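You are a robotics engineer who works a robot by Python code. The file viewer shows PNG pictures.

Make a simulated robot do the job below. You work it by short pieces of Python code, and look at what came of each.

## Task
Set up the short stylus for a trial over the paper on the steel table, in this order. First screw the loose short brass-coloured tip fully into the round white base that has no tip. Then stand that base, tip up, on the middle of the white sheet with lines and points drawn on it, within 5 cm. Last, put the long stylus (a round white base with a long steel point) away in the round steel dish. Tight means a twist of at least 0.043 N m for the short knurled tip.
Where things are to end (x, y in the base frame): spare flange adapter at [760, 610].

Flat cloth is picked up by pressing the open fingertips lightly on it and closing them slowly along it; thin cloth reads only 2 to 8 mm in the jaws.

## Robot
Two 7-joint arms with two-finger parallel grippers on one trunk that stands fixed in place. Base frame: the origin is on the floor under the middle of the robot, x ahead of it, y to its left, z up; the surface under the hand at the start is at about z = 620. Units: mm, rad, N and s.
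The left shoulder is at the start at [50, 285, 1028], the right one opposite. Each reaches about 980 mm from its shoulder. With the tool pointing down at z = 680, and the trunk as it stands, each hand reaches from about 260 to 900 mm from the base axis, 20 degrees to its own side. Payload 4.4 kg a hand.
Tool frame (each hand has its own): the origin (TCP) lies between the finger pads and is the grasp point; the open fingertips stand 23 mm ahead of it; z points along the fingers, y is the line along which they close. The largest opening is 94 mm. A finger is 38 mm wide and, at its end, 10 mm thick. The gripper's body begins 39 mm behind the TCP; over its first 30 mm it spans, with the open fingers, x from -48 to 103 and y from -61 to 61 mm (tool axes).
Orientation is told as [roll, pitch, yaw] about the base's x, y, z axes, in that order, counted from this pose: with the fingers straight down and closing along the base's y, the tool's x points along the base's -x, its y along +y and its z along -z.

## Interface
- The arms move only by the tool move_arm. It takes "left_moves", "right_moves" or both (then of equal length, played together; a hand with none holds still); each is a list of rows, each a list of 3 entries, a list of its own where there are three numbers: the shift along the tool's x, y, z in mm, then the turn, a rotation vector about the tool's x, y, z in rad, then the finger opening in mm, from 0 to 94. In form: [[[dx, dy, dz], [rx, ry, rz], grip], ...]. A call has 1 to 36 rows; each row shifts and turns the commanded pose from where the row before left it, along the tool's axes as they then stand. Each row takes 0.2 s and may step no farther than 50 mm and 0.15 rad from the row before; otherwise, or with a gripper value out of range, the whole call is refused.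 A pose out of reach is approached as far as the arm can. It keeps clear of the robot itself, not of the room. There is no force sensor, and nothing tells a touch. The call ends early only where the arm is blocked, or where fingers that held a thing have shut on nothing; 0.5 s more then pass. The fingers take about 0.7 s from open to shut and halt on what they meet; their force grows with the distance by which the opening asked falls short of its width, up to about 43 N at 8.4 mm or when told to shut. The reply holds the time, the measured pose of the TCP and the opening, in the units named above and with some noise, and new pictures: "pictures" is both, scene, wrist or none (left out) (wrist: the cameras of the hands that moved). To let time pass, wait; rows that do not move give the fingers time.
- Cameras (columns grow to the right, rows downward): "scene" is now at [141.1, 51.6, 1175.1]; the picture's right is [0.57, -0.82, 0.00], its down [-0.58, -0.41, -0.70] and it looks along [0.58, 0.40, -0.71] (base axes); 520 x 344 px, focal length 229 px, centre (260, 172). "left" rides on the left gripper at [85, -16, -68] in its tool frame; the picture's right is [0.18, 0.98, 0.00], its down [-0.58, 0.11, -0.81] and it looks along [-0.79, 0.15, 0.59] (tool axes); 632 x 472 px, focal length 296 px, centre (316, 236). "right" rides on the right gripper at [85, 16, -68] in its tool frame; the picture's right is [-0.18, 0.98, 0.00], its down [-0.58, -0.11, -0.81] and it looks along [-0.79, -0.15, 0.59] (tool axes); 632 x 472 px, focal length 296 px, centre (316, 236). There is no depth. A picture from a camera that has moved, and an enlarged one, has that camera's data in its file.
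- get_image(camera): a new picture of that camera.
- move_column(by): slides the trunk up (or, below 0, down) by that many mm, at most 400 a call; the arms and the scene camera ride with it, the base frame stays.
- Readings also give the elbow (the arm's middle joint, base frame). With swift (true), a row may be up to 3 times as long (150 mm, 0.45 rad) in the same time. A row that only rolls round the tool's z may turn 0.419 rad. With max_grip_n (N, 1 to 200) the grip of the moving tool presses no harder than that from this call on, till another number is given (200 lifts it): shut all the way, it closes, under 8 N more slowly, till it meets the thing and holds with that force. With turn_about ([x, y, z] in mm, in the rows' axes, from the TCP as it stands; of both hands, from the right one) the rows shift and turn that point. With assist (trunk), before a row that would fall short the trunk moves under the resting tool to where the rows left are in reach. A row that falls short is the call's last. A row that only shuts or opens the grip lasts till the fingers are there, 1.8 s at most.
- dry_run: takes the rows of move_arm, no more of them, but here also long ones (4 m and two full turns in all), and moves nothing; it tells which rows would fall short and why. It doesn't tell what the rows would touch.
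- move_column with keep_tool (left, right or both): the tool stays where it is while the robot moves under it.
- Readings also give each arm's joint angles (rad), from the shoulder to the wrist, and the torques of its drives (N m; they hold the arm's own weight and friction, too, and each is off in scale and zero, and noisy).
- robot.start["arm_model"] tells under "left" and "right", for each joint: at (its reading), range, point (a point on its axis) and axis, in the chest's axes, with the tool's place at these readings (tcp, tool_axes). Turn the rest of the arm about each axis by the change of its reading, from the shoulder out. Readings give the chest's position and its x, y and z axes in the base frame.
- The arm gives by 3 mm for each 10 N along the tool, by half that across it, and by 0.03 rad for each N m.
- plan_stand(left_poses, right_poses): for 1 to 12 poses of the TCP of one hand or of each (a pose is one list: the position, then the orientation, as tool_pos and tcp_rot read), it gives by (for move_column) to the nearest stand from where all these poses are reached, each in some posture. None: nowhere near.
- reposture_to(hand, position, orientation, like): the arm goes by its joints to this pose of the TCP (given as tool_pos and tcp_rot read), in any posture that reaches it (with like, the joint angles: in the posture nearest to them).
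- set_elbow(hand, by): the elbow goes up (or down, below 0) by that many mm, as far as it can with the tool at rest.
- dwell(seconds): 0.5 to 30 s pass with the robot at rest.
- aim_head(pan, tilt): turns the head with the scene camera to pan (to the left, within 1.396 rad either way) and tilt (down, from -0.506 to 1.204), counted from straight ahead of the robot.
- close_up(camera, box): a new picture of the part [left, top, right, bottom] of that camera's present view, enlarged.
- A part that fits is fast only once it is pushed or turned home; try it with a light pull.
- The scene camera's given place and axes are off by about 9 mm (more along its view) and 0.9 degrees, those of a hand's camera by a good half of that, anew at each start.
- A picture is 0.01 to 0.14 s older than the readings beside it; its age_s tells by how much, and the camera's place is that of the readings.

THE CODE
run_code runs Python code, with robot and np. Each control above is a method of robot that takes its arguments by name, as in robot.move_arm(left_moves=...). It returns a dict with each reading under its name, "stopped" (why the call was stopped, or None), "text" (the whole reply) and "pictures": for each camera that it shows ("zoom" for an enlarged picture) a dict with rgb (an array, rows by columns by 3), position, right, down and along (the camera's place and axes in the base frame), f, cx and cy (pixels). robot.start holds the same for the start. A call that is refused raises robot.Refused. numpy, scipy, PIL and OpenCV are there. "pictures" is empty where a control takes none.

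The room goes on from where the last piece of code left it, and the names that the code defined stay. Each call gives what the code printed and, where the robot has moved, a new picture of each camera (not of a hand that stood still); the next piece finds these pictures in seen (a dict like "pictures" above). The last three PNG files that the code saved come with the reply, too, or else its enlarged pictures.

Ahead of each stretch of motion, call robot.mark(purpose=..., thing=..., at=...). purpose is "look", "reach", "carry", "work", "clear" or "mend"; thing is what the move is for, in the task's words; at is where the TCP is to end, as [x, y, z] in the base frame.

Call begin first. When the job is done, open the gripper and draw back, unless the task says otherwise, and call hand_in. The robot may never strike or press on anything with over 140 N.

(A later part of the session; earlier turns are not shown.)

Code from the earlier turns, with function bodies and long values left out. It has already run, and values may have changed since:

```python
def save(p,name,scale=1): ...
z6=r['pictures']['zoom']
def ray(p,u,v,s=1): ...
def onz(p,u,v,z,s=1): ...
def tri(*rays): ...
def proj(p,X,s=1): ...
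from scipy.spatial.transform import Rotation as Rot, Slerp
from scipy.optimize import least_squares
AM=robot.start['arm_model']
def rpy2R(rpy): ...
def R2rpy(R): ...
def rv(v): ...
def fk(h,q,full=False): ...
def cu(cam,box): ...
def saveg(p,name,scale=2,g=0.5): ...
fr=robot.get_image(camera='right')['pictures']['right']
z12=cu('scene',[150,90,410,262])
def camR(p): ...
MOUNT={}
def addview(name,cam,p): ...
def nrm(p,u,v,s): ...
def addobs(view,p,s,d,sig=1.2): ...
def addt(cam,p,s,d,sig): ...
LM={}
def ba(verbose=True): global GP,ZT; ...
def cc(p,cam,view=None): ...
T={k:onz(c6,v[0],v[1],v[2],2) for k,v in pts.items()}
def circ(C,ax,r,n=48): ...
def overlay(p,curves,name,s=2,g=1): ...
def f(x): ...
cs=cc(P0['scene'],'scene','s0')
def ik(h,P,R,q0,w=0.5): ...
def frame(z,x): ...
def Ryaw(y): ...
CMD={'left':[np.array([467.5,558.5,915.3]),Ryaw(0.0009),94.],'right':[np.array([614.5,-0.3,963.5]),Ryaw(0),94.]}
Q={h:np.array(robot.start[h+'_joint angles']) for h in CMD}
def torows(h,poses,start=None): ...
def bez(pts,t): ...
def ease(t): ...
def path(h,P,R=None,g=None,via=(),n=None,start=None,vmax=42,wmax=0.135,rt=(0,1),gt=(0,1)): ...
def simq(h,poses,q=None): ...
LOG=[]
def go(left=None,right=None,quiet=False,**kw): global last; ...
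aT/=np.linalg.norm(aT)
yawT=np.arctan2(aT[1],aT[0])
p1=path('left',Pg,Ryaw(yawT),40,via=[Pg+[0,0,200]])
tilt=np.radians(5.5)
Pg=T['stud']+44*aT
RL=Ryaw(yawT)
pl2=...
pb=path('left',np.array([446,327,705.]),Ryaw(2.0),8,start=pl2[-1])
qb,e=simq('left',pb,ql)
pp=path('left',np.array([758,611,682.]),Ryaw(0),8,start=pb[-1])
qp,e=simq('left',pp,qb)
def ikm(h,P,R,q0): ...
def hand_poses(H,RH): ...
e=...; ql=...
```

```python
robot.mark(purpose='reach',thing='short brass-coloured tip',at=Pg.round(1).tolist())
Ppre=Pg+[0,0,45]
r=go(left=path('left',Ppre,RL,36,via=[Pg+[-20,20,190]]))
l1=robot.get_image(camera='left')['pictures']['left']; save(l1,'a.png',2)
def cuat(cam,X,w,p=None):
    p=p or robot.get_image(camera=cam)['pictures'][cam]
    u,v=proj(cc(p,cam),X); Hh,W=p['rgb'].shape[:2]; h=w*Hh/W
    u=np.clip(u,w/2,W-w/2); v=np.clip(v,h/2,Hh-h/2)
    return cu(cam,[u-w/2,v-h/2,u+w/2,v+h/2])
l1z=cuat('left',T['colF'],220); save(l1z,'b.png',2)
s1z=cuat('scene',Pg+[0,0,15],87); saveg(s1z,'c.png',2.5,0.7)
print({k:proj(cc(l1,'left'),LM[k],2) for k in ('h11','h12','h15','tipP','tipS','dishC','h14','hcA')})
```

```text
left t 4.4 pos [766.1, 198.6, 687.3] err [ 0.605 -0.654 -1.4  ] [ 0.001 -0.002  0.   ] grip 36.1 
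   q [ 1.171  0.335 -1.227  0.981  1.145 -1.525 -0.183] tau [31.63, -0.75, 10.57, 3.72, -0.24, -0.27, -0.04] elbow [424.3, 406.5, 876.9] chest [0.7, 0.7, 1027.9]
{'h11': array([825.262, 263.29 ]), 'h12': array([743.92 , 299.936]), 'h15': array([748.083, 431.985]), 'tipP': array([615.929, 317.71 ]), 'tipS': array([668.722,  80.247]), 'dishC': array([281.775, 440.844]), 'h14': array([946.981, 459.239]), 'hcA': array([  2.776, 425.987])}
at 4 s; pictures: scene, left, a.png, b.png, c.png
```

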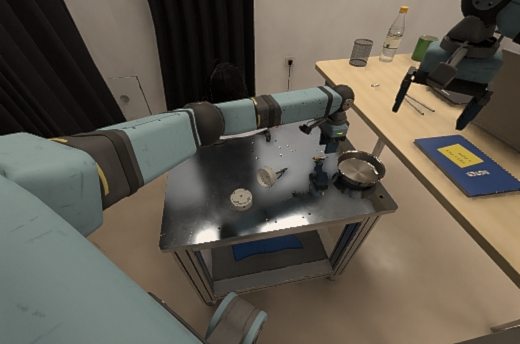

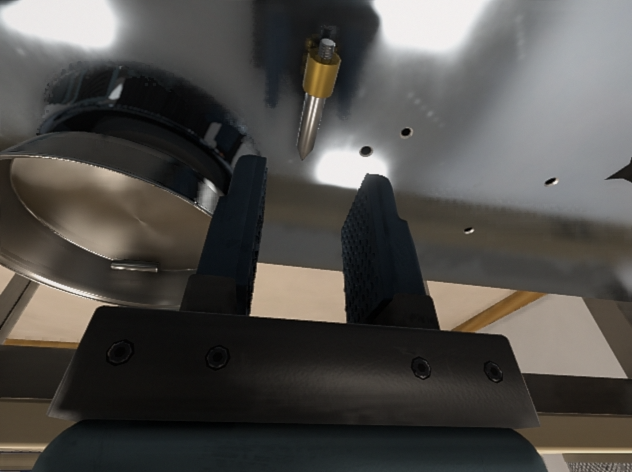

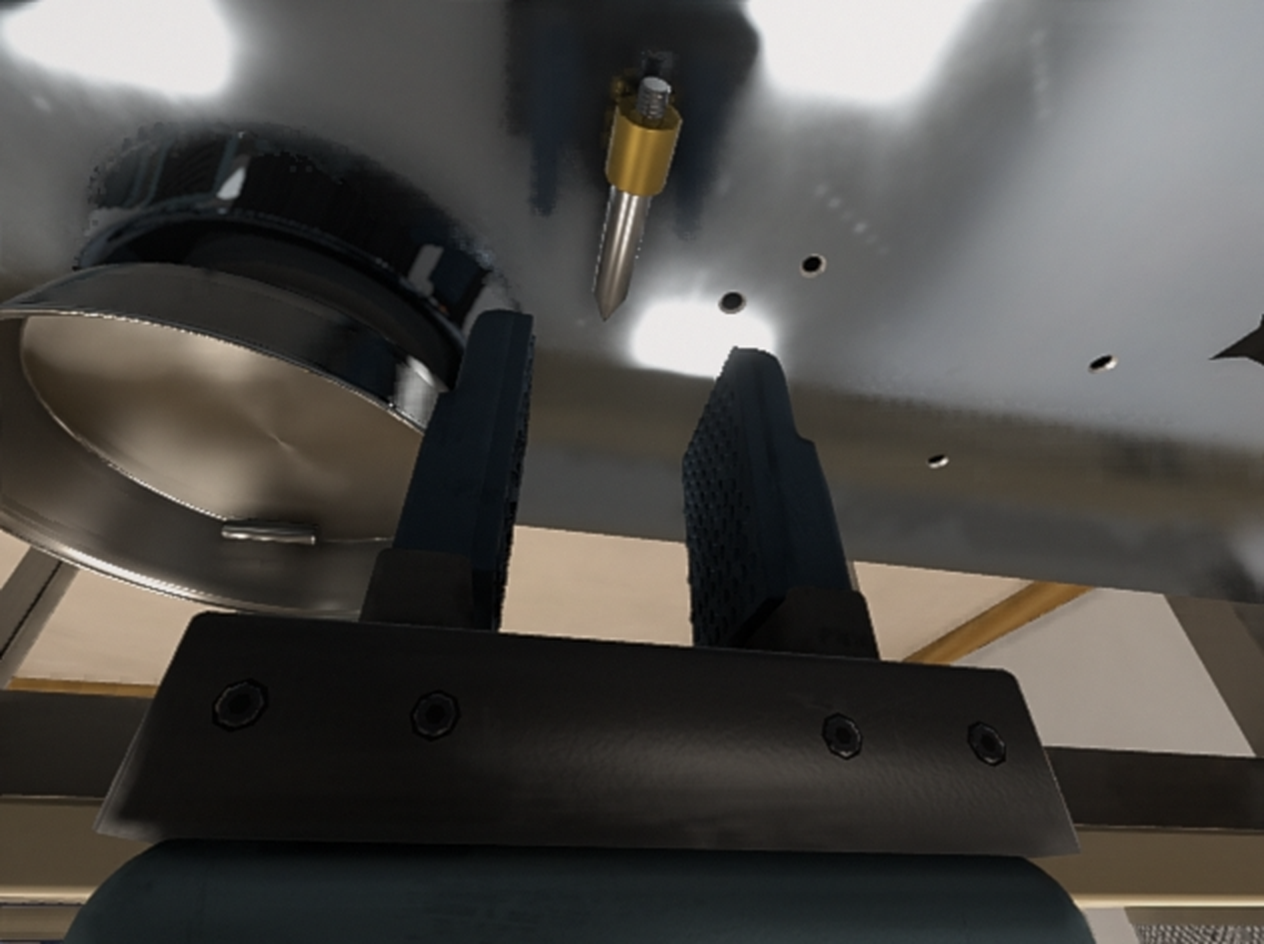

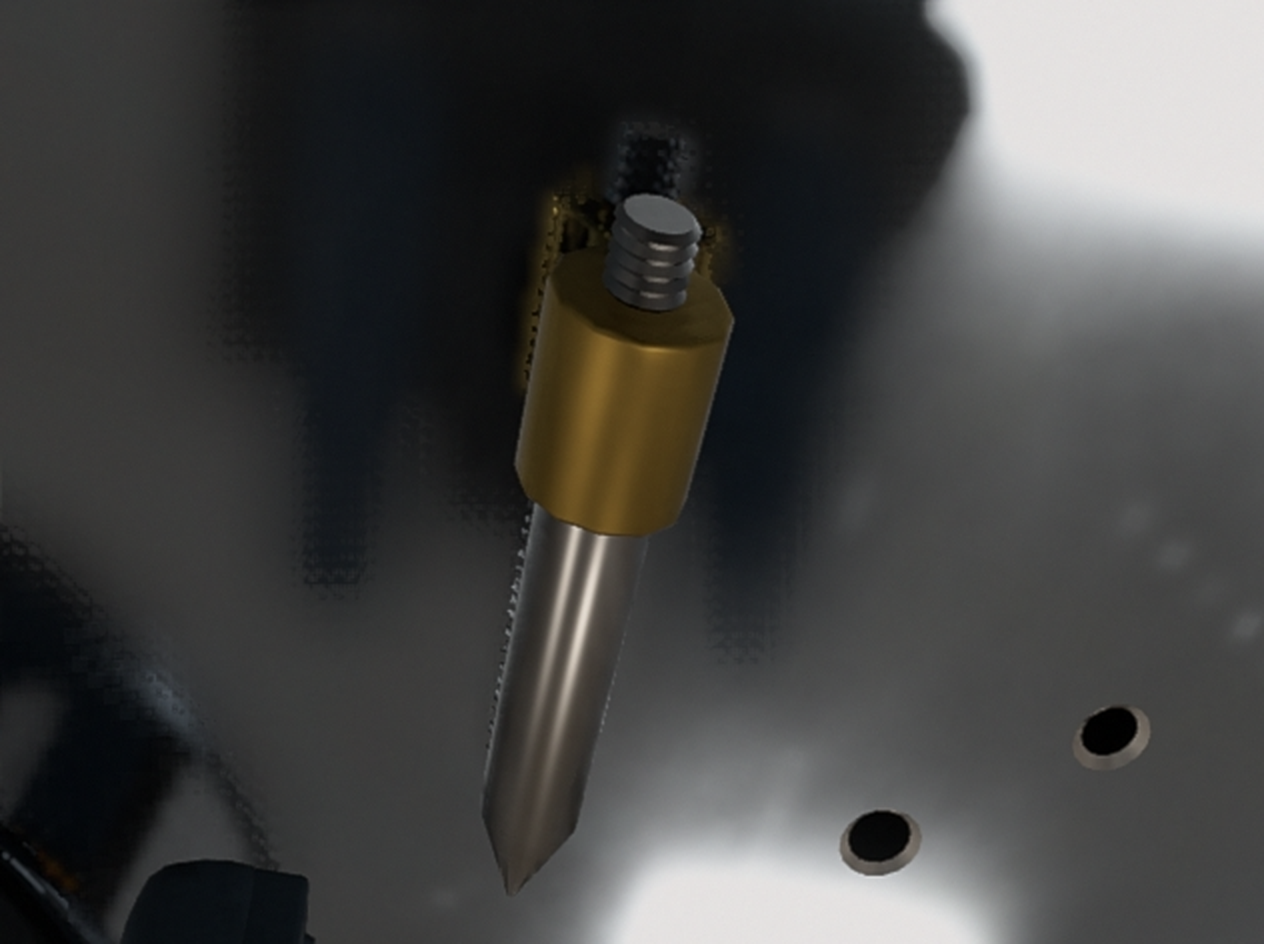

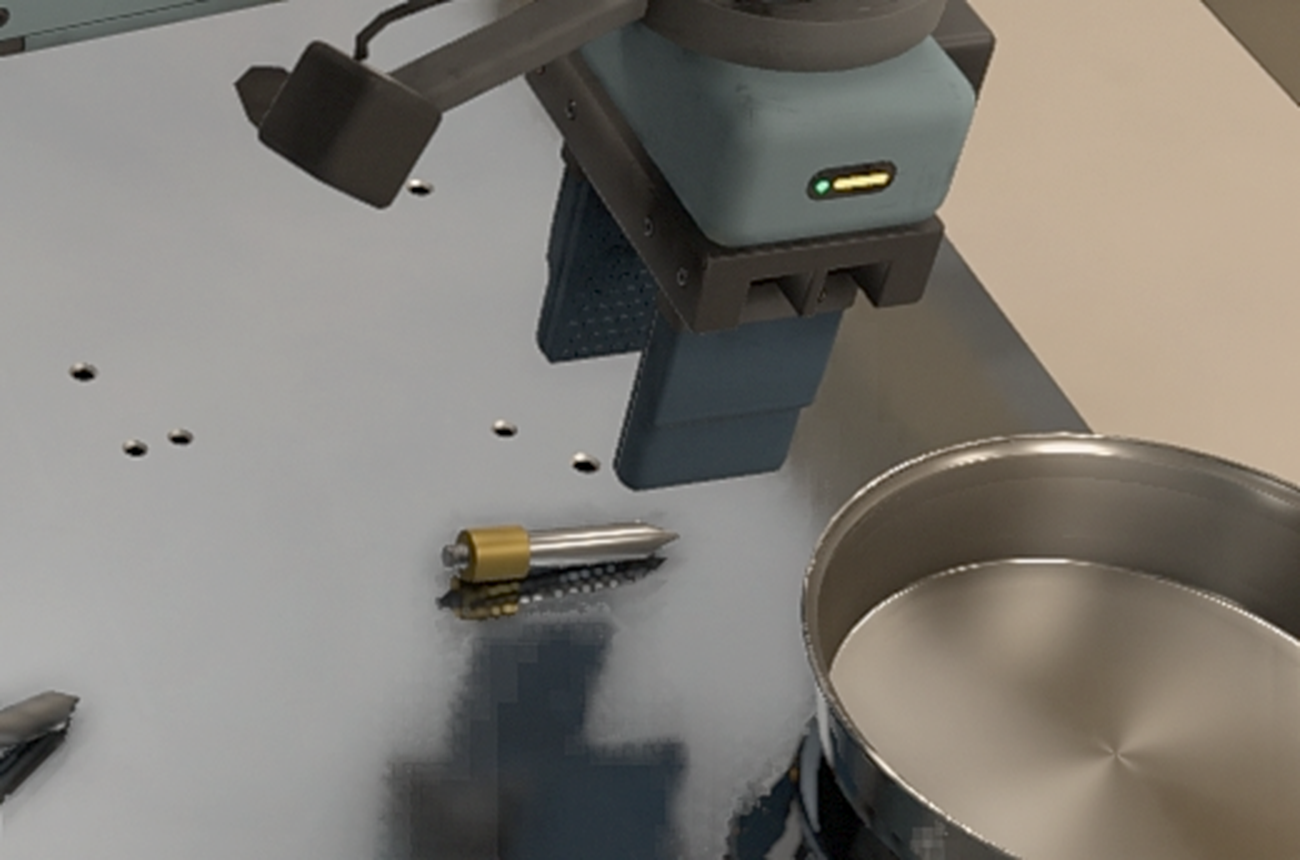

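```python
def toolfromcam(p,h):
    Rt=camR(p)@MOUNT[h][1].T; return p['position']-Rt@MOUNT[h][0],Rt
print(toolfromcam(l1,'left')[0],R2rpy(toolfromcam(l1,'left')[1]),fk('left',Q['left'])[0],last['left_tool_pos'],last['left_tcp_rot'],CMD['left'][0])
print(toolfromcam(seen['left'],'left')[0],toolfromcam(l1z,'left')[0],s1z['position'],s1z['along'])
addview('l1','left',l1)
addobs('l1',l1z,2,dict(h11=(1112,736),h12=(881,842),tipP=(512,896),tipS=(660,215)),2)
addobs('l1',l1,2,dict(h13=(1102,364),h14=(938,461),hst=(1209,359),dishC=(278,441)))
sd=ba()
for n in ('tipP','tipS','h11','h12','dishC'): print(n,LM[n],sd[n])
a=LM['tipP']-LM['tipS']; print(np.linalg.norm(a)); a/=np.linalg.norm(a); print(a,np.arctan2(a[1],a[0]))
def tipcurves(S,a,dims=((0,3),(5,3),(5,7.5),(20,7.5),(20,4.5),(50,4.5))):
    return [circ(S+a*s,a,r) for s,r in dims]+[S+a*60]
overlay(cc(l1z,'left','l1'),tipcurves(LM['tipS'],a),'a.png')
overlay(cc(z6,'right','r0'),tipcurves(LM['tipS'],a),'b.png')
def fingercurves(P,R,g):
    return [np.array([P+R@[x,s*g/2,z] for x,z in [(19,-25),(19,23),(-19,23),(-19,-25)]]) for s in (1,-1)]+[np.array([P+R@[x,s*(g/2+y),23] for x,y in [(19,0),(19,10),(-19,10),(-19,0)]]) for s in (1,-1)]
overlay(cc(s1z,'scene'),fingercurves(*toolfromcam(l1,'left'),36)+tipcurves(LM['tipS'],a),'c.png',2.5,0.7)
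```

```text
[765.414 197.363 689.541] [ 0.003 -0.001 -0.773] [765.434 198.536 688.527] [766.1, 198.6, 687.3] [0.002, -0.001, -0.774] [765.495 199.254 688.7  ]
[765.414 197.363 689.541] [765.414 197.363 689.541] [ 141.2   51.7 1174.9] [ 0.575  0.403 -0.712]
cost 23.822380555937528 zt 619.2594828957641 +- 0.7865142937511598 g [ 26.838 -47.81   20.949  38.166  26.547  45.398 -57.805  18.025]
scene [-1.268  3.334 -6.128 -0.011  0.01   0.012] [2.079 1.675 1.182 0.002 0.003 0.002]
left [ 2.971 -5.702  0.748  0.006  0.002 -0.007] [0.247 0.359 0.564 0.002 0.002 0.001]
right [ 2.723  4.178  3.565  0.006 -0.006  0.005] [0.344 0.354 0.563 0.002 0.002 0.001]
tipP [775.417 186.162 623.622] [0.701 0.537 0.779]
tipS [733.04  228.339 627.325] [0.637 0.483 0.792]
h11 [793.203 239.13  619.311] [0.75  0.533 0.799]
h12 [792.244 216.991 619.296] [0.745 0.538 0.794]
dishC [751.769  75.532 631.841] [0.707 0.579 0.799]
59.90330648252088
[ 0.707 -0.704 -0.062] -0.7830230309944513
at 4 s; pictures: a.png, b.png, c.png
```

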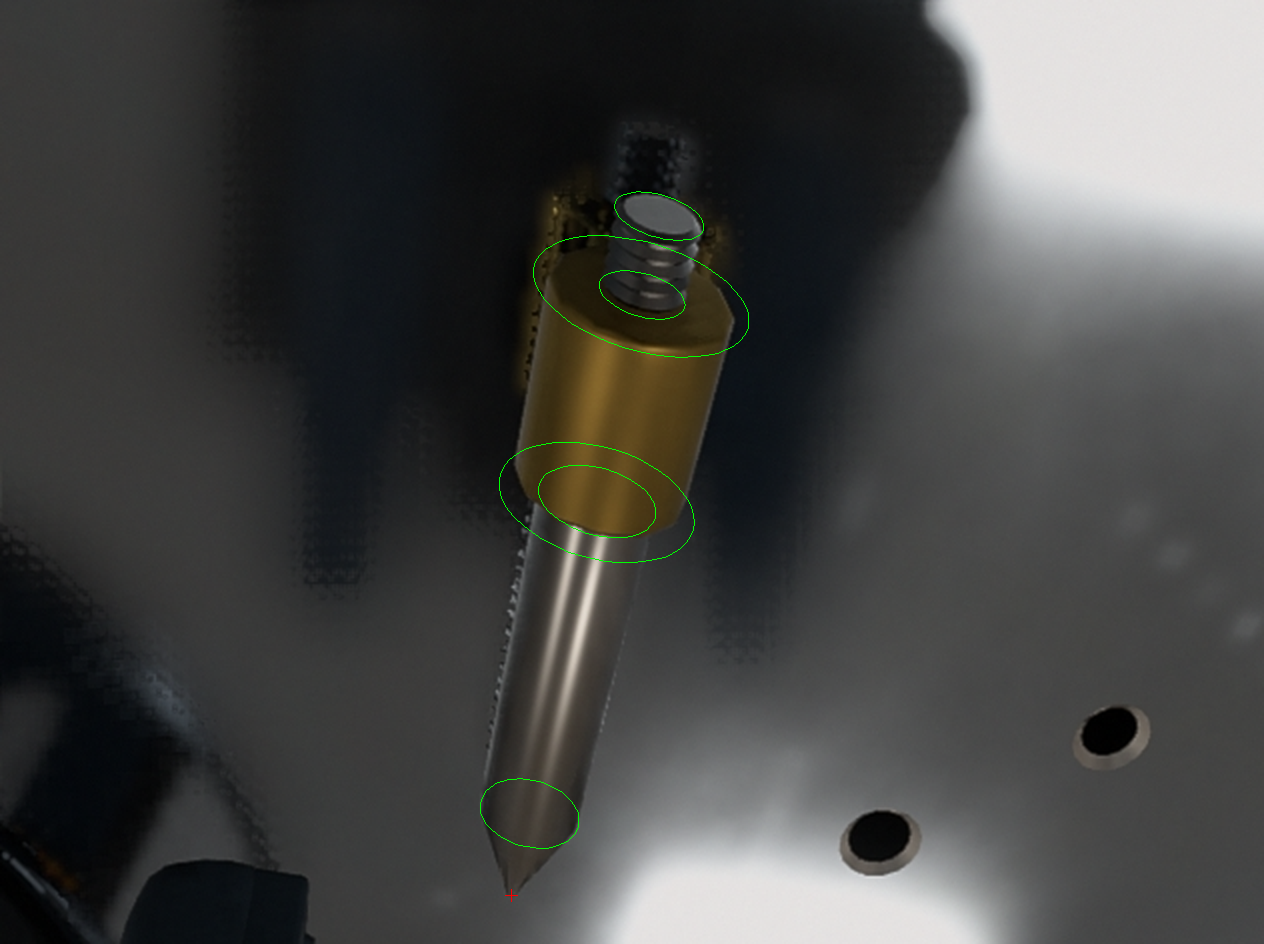

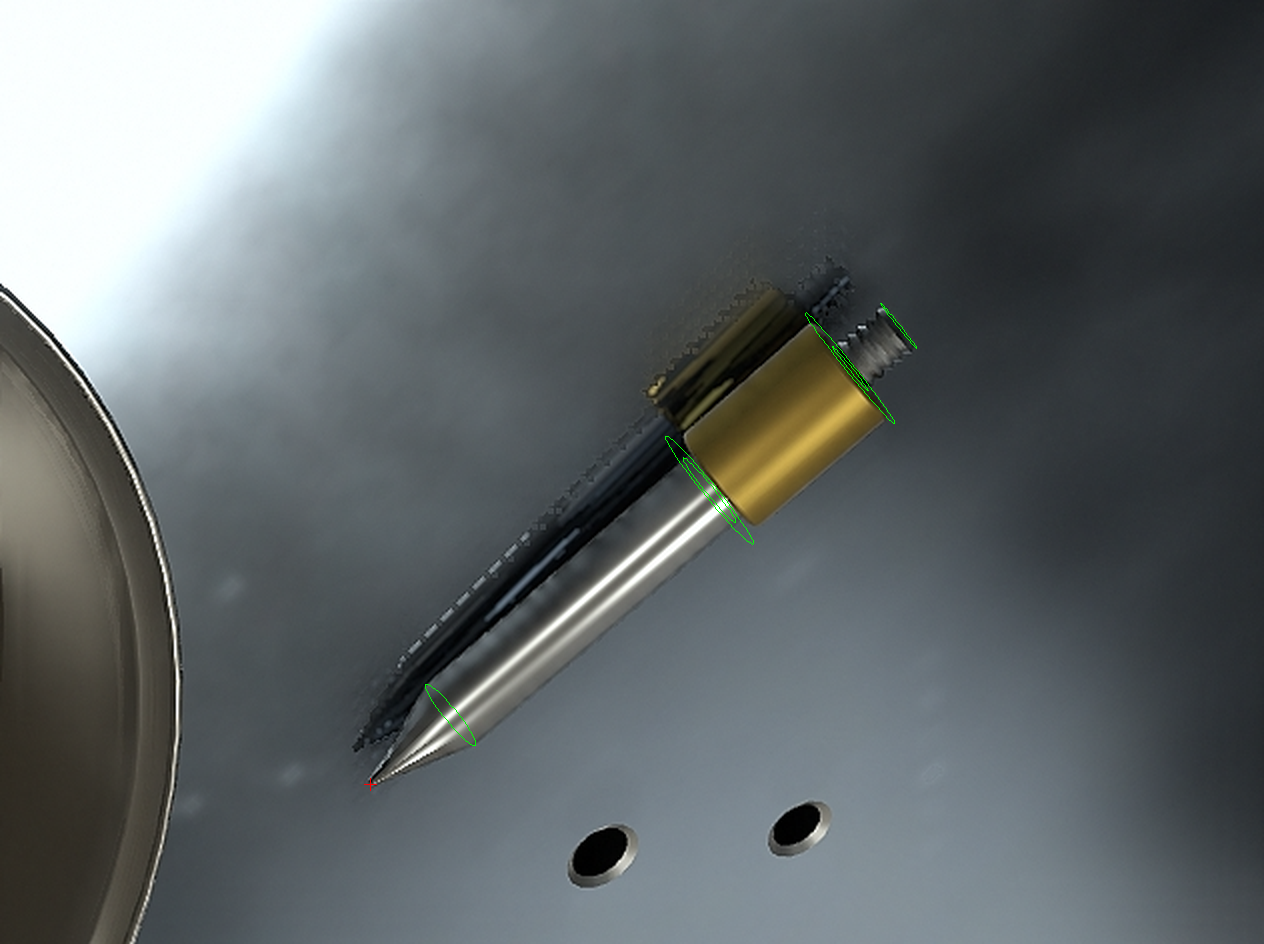

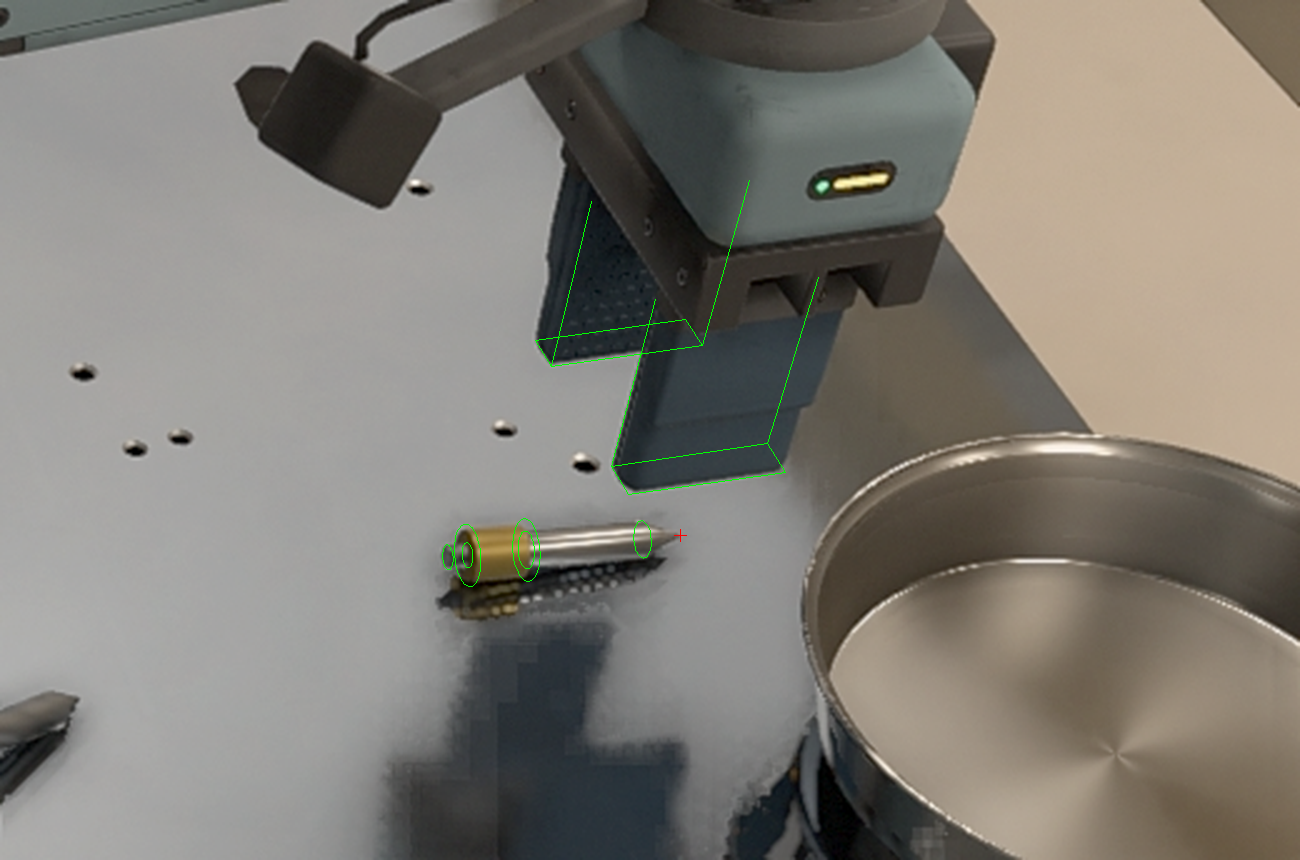

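```python
TD=((0,3),(5,3),(5,6.5),(19,6.5),(19,4.5),(50,4.5))
tilt=0.063
aT=LM['tipP']-LM['tipS']; aT[2]=0; aT/=np.linalg.norm(aT); yawT=np.arctan2(aT[1],aT[0]); RL=Ryaw(yawT)
Pg=LM['tipS']+43*aT+[0,0.8,0]; Pg[2]=643.5
robot.mark(purpose='reach',thing='short brass-coloured tip',at=Pg.round(1).tolist())
p=path('left',Pg,RL,22,n=4)
r=go(left=p+[(Pg,RL,22),(Pg,RL,0)],max_grip_n=25)
l2=robot.get_image(camera='left')['pictures']['left']
l2z=cuat('left',T['colF'],220); saveg(l2z,'b.png',2,0.7)
overlay(cc(l2z,'left'),tipcurves(LM['tipS'],a,TD),'a.png',2,0.7)
```

```text
left t 7.1 pos [762.2, 198.5, 643.1] err [-1.318 -0.305 -0.4  ] [0.002 0.001 0.005] grip 7.4 
   q [ 1.124  0.311 -1.234  0.923  1.119 -1.463 -0.215] tau [31.3, -1.18, 10.1, 3.77, -0.16, -0.34, -0.11] elbow [420.6, 395.8, 859.9] chest [0.7, 0.6, 1027.9]
at 7 s; pictures: scene, left, b.png, a.png
```

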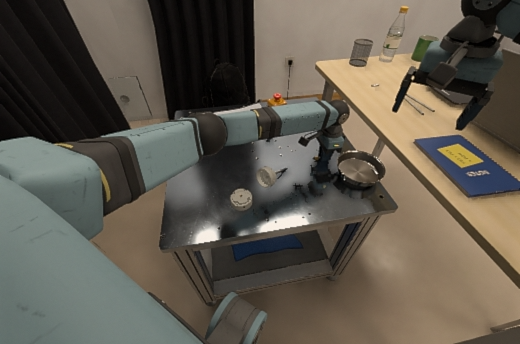

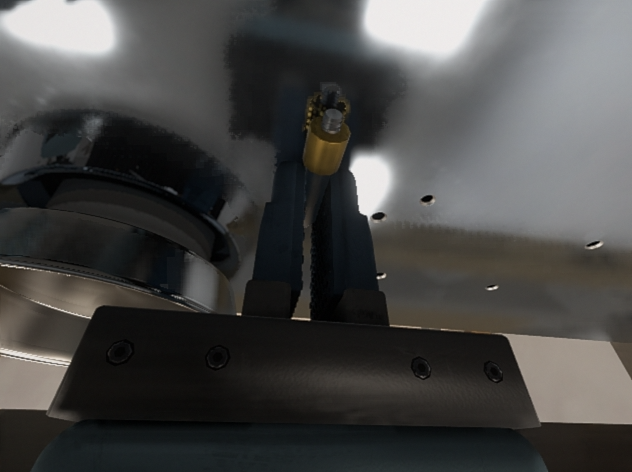

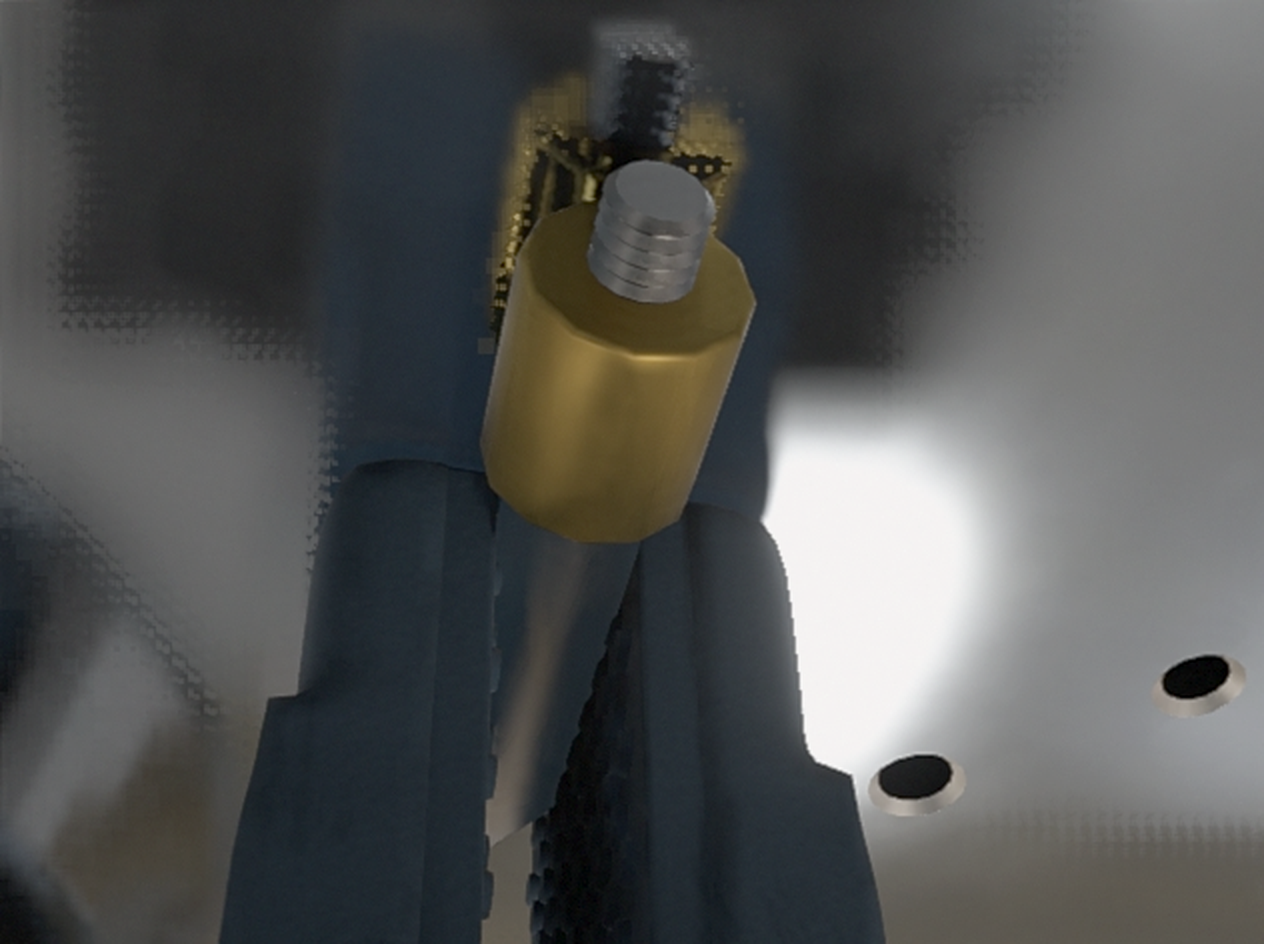

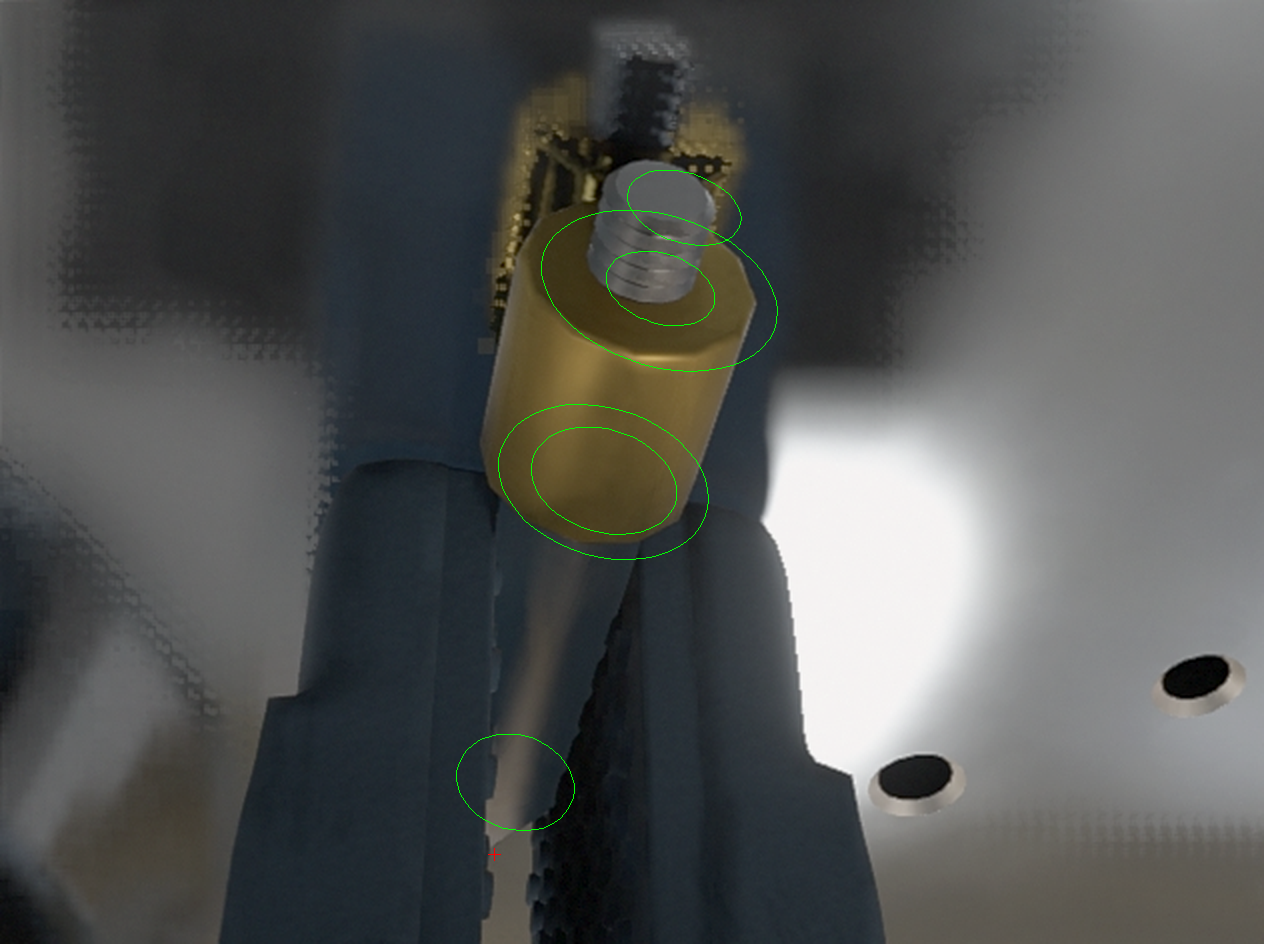

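```python
cr=cc(fr,'right','r0')
print([onz(cr,u,v,750,2) for u,v in [(100,0),(400,160),(860,430)]])
def jac(h,q):
    P,R,pts,axs=fk(h,q,True); return np.vstack([np.cross(axs,P-pts).T,axs.T]),P,R
def simw(h,poses,q,W,lim=0):
    q=np.array(q,float); rg=np.array(AM[h]['range']); out=[]
    for p,r,g in poses:
        for it in range(6):
            J,P,R=jac(h,q); e=np.r_[p-P,Rot.from_matrix(r@R.T).as_rotvec()]
            Wi=np.diag(1/np.array(W)); q=q+(0.5 if it<2 else 1)*Wi@J.T@np.linalg.solve(J@Wi@J.T,e)
        out.append(q.copy())
    return out
st=[np.array([467.5,558.5,915.3]),Ryaw(0),94]
pl=path('left',Ppre,RL,36,via=[Ppre+[-20,20,145]],start=st)
for W in ([1]*7,[4,4,3,2,1,1,1],[10,10,10,10,1,1,1]):
    print(W,simw('left',pl,robot.start['left_joint angles'],W)[-1])
print(LOG[0][0]['left_joint angles'])
def hand_poses(H,RH):
    a=-RH[:,0]*np.cos(tilt)+RH[:,2]*np.sin(tilt); zR=RH[:,1]
    stud=H+RH@[0,0,18.7]-43.3*a
    return (stud-1*a-12*zR,frame(zR,-a)),(H+RH@[0,0,53]-12*zR,frame(zR,RH[:,2]))
for yawH,beta,H in [(-0.5,0.6,[540,200,900]),(-0.5,0.75,[540,200,900]),(-0.65,0.75,[540,200,900]),(-0.4,0.75,[520,200,900])]:
    H=np.array(H,float); RH=rpy2R([-beta,0,yawH]); (P1,R1),(P2,R2)=hand_poses(H,RH); zR=RH[:,1]
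    pr=path('right',P1-40*zR,R1,36); pr+=path('right',P1,R1,36,start=pr[-1]); n1=len(pr); pr+=path('right',P2,R2,36,start=pr[-1])
    for W in ([1]*7,[10,10,10,10,1,1,1]):
        qs=simw('right',pr,Q['right'],W); print(yawH,beta,qs[n1-1],fk('right',qs[n1-1],True)[2][3],qs[-1],fk('right',qs[-1],True)[2][3])
    print(robot.dry_run(left_moves=torows('left',[(H,RH,0),(H,RH,0),(H,RH,30),(H,RH,30),(H,RH,8)]),right_moves=torows('right',[(P1-40*zR,R1,30),(P1,R1,30),(P1+30*RH[:,2],R1,14),(P2,R2,14),(P2,R2,14)]))['text'])
```

```text
[array([ 568.437, -199.4  ,  750.   ]), array([ 646.419, -115.831,  750.   ]), array([888.344, 117.178, 750.   ])]
[1, 1, 1, 1, 1, 1, 1] [ 1.051  0.276 -0.94   0.981  0.899 -1.64  -0.264]
[4, 4, 3, 2, 1, 1, 1] [ 1.021  0.253 -0.861  0.981  0.826 -1.67  -0.29 ]
[10, 10, 10, 10, 1, 1, 1] [ 0.978  0.212 -0.737  0.981  0.709 -1.713 -0.334]
[1.171, 0.335, -1.227, 0.981, 1.145, -1.525, -0.183]
-0.5 0.6 [ 1.226  0.085 -1.357  1.829 -2.44   1.026 -0.817] [ 446.87  -301.312  890.212] [ 1.674  0.17  -1.854  1.834 -2.449  0.605 -1.977] [ 465.509 -336.939 1065.583]
-0.5 0.6 [ 1.413  0.109 -1.53   1.829 -2.401  0.896 -0.638] [ 464.573 -310.896  963.065] [ 1.463  0.207 -1.642  1.834 -2.401  0.751 -2.243] [ 462.523 -351.771  981.91 ]
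every row is in reach
-0.5 0.75 [ 1.318  0.063 -1.387  1.788 -2.271  1.113 -0.835] [ 457.919 -291.657  926.437] [ 1.661  0.167 -1.779  1.814 -2.155  0.728 -2.241] [ 466.029 -335.406 1061.712]
-0.5 0.75 [ 1.457  0.079 -1.516  1.788 -2.212  0.998 -0.731] [ 467.639 -298.365  981.556] [ 1.486  0.188 -1.603  1.814 -2.19   0.878 -2.384] [ 464.778 -343.685  992.323]
every row is in reach
-0.65 0.75 [ 1.346  0.025 -1.42   1.78  -2.366  1.185 -0.644] [ 460.397 -275.613  937.206] [ 1.724  0.118 -1.835  1.835 -2.263  0.805 -1.962] [ 465.189 -315.261 1086.821]
-0.65 0.75 [ 1.464  0.036 -1.526  1.78  -2.31   1.096 -0.549] [ 468.116 -280.281  984.243] [ 1.5    0.153 -1.62   1.835 -2.309  0.983 -2.16 ] [ 466.952 -329.353  997.318]
every row is in reach
-0.4 0.75 [ 1.3    0.081 -1.374  1.833 -2.221  1.095 -0.924] [ 455.876 -299.605  919.329] [ 1.628  0.19  -1.745  1.841 -2.098  0.71  -2.38 ] [ 465.628 -344.99  1048.31 ]
-0.4 0.75 [ 1.453  0.101 -1.514  1.833 -2.161  0.963 -0.814] [ 467.06  -307.408  979.873] [ 1.48   0.205 -1.598  1.841 -2.127  0.841 -2.492] [ 463.489 -350.809  989.876]
every row is in reach
at 7 s; pictures: scene
```

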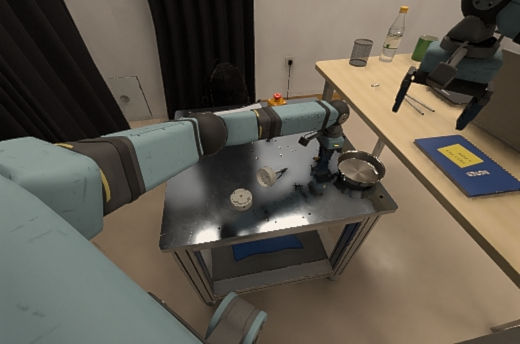

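```python
from scipy.spatial import cKDTree
def boxpts(x,y,z,st=4):
    ax=[np.linspace(a,b,max(2,int(abs(b-a)/st)+1)) for a,b in (x,y,z)]
    G=np.array(np.meshgrid(*ax,indexing='ij')); m=np.ones(G.shape[1:],bool); m[1:-1,1:-1,1:-1]=False
    return G[:,m].T
BODY={h:np.vstack([boxpts((-27,27),(-46,46),(-58,-39),6),boxpts((-29,29),(-52,52),(-95,-58),8),boxpts((-48,-29),(-25,25),(-95,-55),8),boxpts((65,105),(sg*16-18,sg*16+18),(-92,-48),8),boxpts((-55,55),(-55,55),(-215,-110),12)]) for h,sg in (('left',-1),('right',1))}
def handpts(h,P,R,g):
    F=[BODY[h]]
    for s in (1,-1):
        F+=[boxpts((-19,19),(s*g/2,s*(g/2+10)),(3,23),2.5),boxpts((-19,19),(s*g/2,s*(g/2+14)),(-39,3),3)]
    return np.vstack(F)@R.T+P
def gap(pl,pr):
    return cKDTree(handpts('left',*pl)).query(handpts('right',*pr))[0].min()
H=np.array([540,200,900.]); RH=rpy2R([-0.75,0,-0.5]); (P1,R1),(P2,R2)=hand_poses(H,RH); zR=RH[:,1]
n=16
pl=path('left',H,RH,0,via=[Pg+[0,0,170]],n=n,rt=(0.15,1)); pr=path('right',P1-32*zR,R1,36,via=[P1-130*zR],n=n)
print([round(gap((a[0],a[1],8),b)) for a,b in zip(pl,pr)])
for h,p in (('left',pl),('right',pr)): 
    rows=torows(h,p); print(max(np.linalg.norm(r[0]) for r in rows),max(np.linalg.norm(r[1]) for r in rows))
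d=robot.dry_run(left_moves=torows('left',pl),right_moves=torows('right',pr))['text']; print(d)
if d.startswith('every') and min(gap((a[0],a[1],8),b) for a,b in zip(pl,pr))>8:
    robot.mark(purpose='carry',thing='short brass-coloured tip',at=H.tolist())
    r=go(left=pl,right=pr)
    studW=H+RH@[43.3,0,16]
    l3z=cuat('left',studW-12*RH[:,0],220); r3z=cuat('right',studW-20*RH[:,0],300); s3z=cuat('scene',studW,87)
    aW=-RH[:,0]*np.cos(tilt)+RH[:,2]*np.sin(tilt)
    overlay(cc(l3z,'left'),tipcurves(studW,aW,TD),'a.png',2,0.7); overlay(cc(r3z,'right'),tipcurves(studW,aW,TD),'b.png',2,0.7); overlay(cc(s3z,'scene'),tipcurves(studW,aW,TD),'c.png',2.5,0.7)
```

```text
[158, 155, 153, 155, 157, 160, 157, 148, 133, 118, 94, 69, 49, 33, 22, 6]
29.538905611552128 0.07765368986602589
23.22611068758735 0.08135648589748129
every row is in reach
at 7 s; pictures: scene
```

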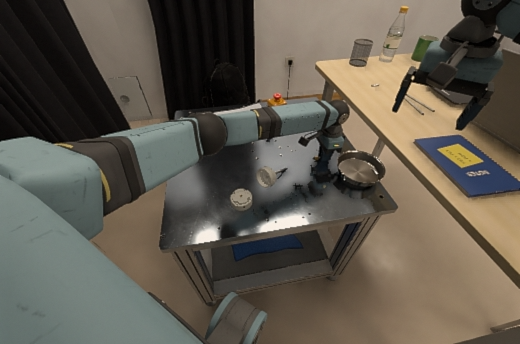

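```python
n=13
pl=path('left',H,RH,0,via=[Pg+[0,0,170]],n=n,rt=(0.15,1)); pr=path('right',P1-38*zR,R1,36,via=[P1-130*zR],n=n)
print([round(gap((a[0],a[1],8),b)) for a,b in zip(pl,pr)])
robot.mark(purpose='carry',thing='short brass-coloured tip',at=H.tolist())
r=go(left=pl,right=pr)
studW=H+RH@[43.3,0,16]
l3z=cuat('left',studW-12*RH[:,0],220); r3z=cuat('right',studW-20*RH[:,0],300); s3z=cuat('scene',studW,87)
aW=-RH[:,0]*np.cos(tilt)+RH[:,2]*np.sin(tilt)
overlay(cc(l3z,'left'),tipcurves(studW,aW,TD),'a.png',2,0.7); overlay(cc(r3z,'right'),tipcurves(studW,aW,TD),'b.png',2,0.7); overlay(cc(s3z,'scene'),tipcurves(studW,aW,TD),'c.png',2.5,0.7)
```

```text
[158, 154, 154, 157, 160, 155, 140, 122, 95, 66, 42, 27, 10]
left t 10.1 pos [539.3, 200.6, 902.1] err [-0.7  0.6  2.1] [ 0.002 -0.002  0.003] grip 7.4 
   q [ 0.974  0.714 -0.763  1.798  1.895 -1.696  0.525] tau [23.29, 2.6, 11.89, 2.07, 0.61, -0.01, -0.12] elbow [326.7, 550.9, 856.6] chest [0.6, -1.2, 1026.9]
right t 10.1 pos [478.2, 179.5, 922.6] err [-0.261 -0.073  0.16 ] [0.001 0.005 0.001] grip 36.3 
   q [ 1.361  0.113 -1.365  1.873 -2.22   1.148 -0.806] tau [24.82, 0.39, 10.12, 2.14, -0.26, -0.73, 0.23] elbow [460.2, -311.2, 940.8] chest [0.6, -1.2, 1026.9]
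at 10 s; pictures: scene, right, left, a.png, b.png, c.png
```

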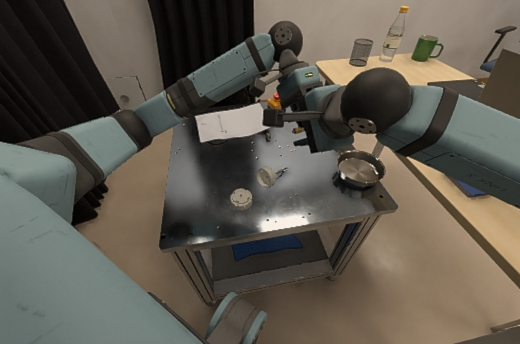

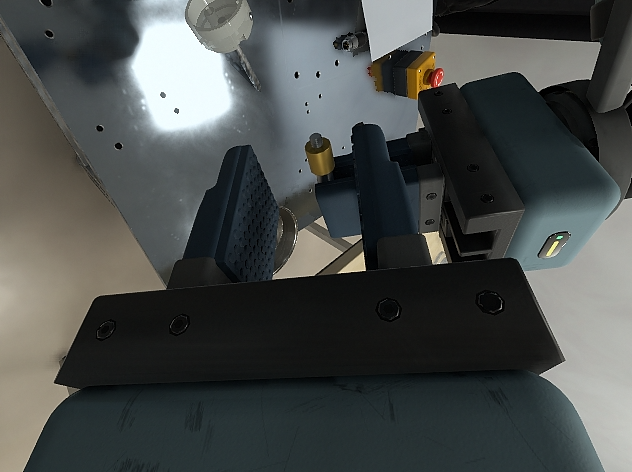

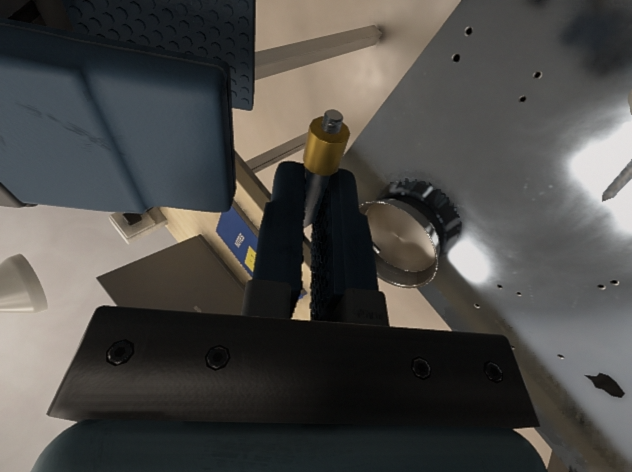

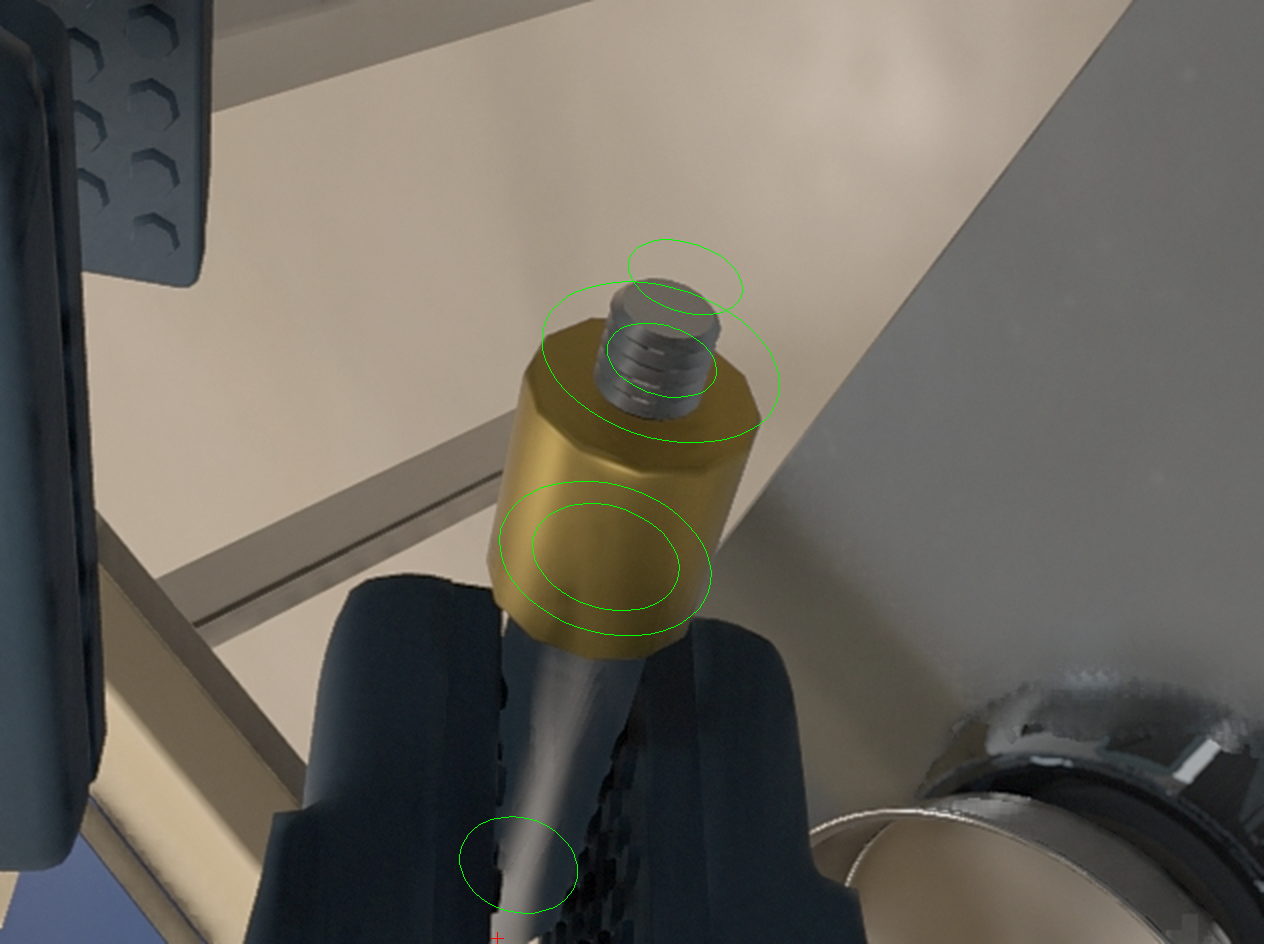

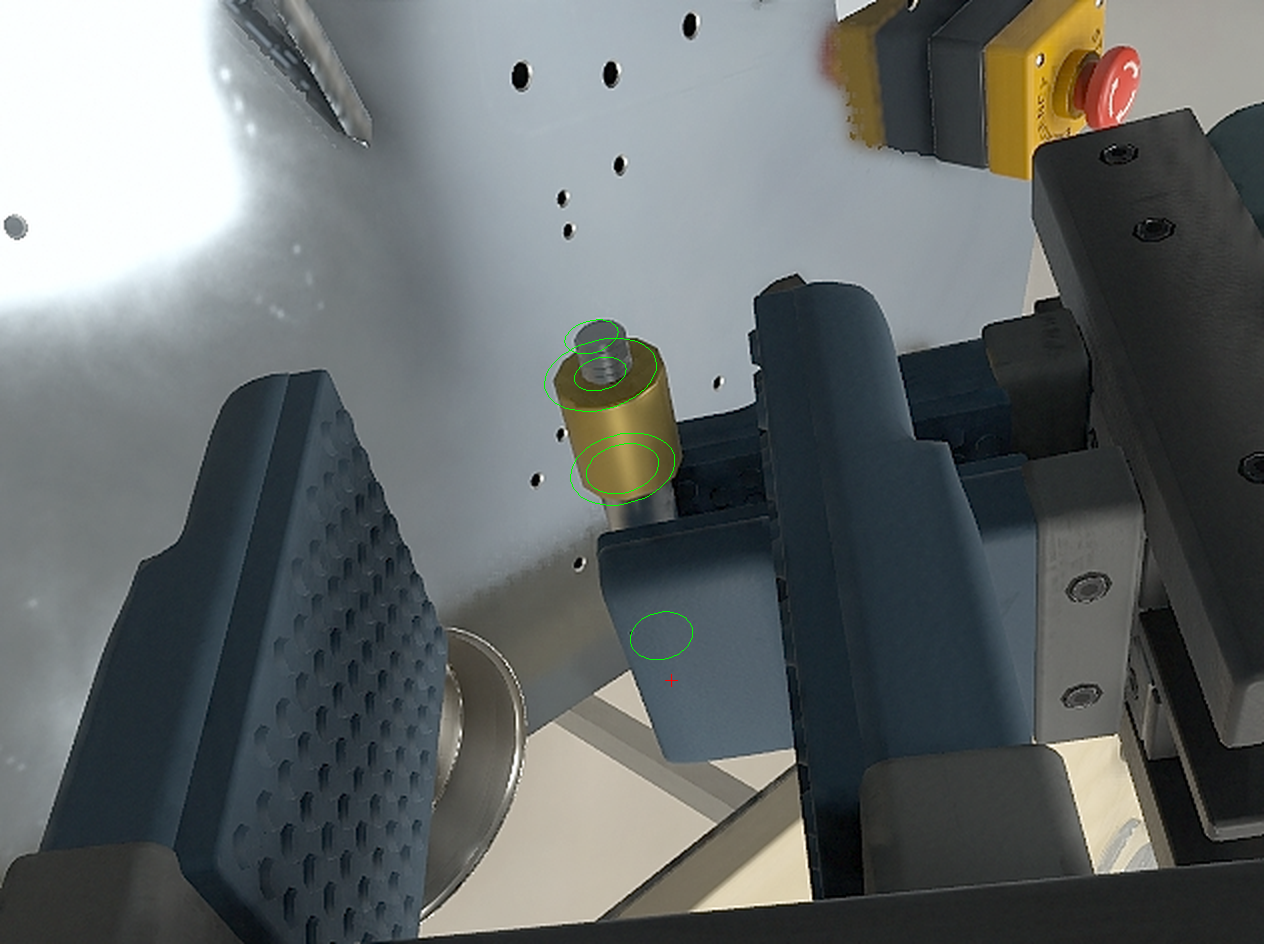

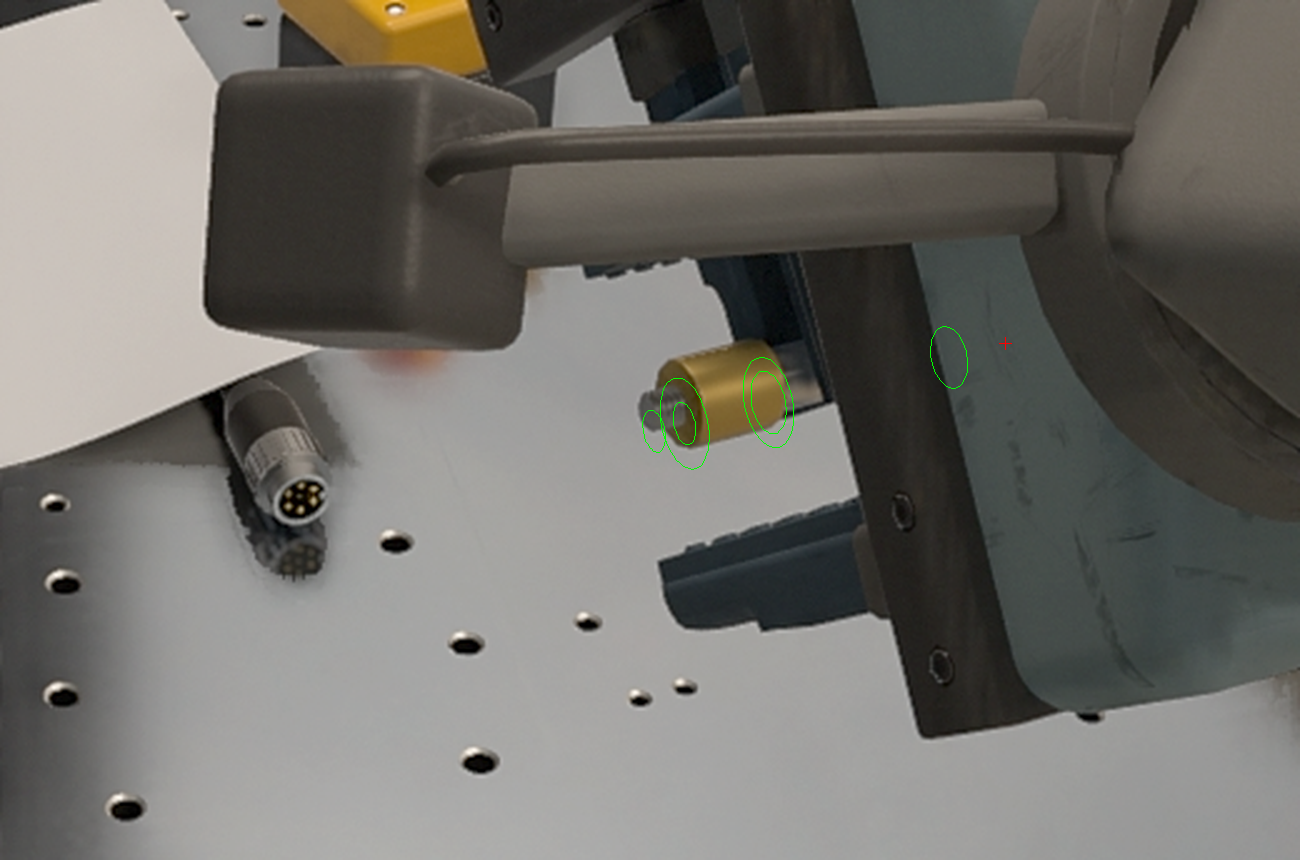

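```python
l3=robot.get_image(camera='left')['pictures']['left']; r3=robot.get_image(camera='right')['pictures']['right']
addview('l3','left',l3); addview('r3','right',r3); addview('s3','scene',s3z)
addobs('r3',r3z,2,dict(h5=(522,76),h6=(612,74),h7=(691,25),h8=(621,165),h9=(564,198),h10=(570,230),h11=(562,434),h12=(538,479),h15=(580,563),h13=(719,382),longP=(369,147),st3=(599,336)))
addobs('s3',s3z,2.5,dict(h1=(126,807),h2=(62,694),h3=(63,581),h4=(55,503),h5=(480,760),h6=(466,643),h7=(396,541),h8=(588,621),h9=(640,697),h10=(685,686),st3=(648,411)))
addobs('l3',l3z,2,dict(st3=(666,309)),2)
l3b=cu('left',[440,230,632,400]); save(l3b,'a.png',2)
r3b=cu('right',[170,0,330,120]); save(r3b,'b.png',2)
print({k:proj(cc(l3b,'left'),LM[k],2) for k in ('h11','h12','h15','h13','h14','h9','h10','hst')})
```

```text
{'h11': array([633.6  , 354.054]), 'h12': array([527.095, 313.867]), 'h15': array([401.188, 420.914]), 'h13': array([866.709, 702.3  ]), 'h14': array([596.642, 650.59 ]), 'h9': array([1166.872,  291.384]), 'h10': array([1092.634,  315.673]), 'hst': array([994.807, 804.351])}
at 10 s; pictures: a.png, b.png
```

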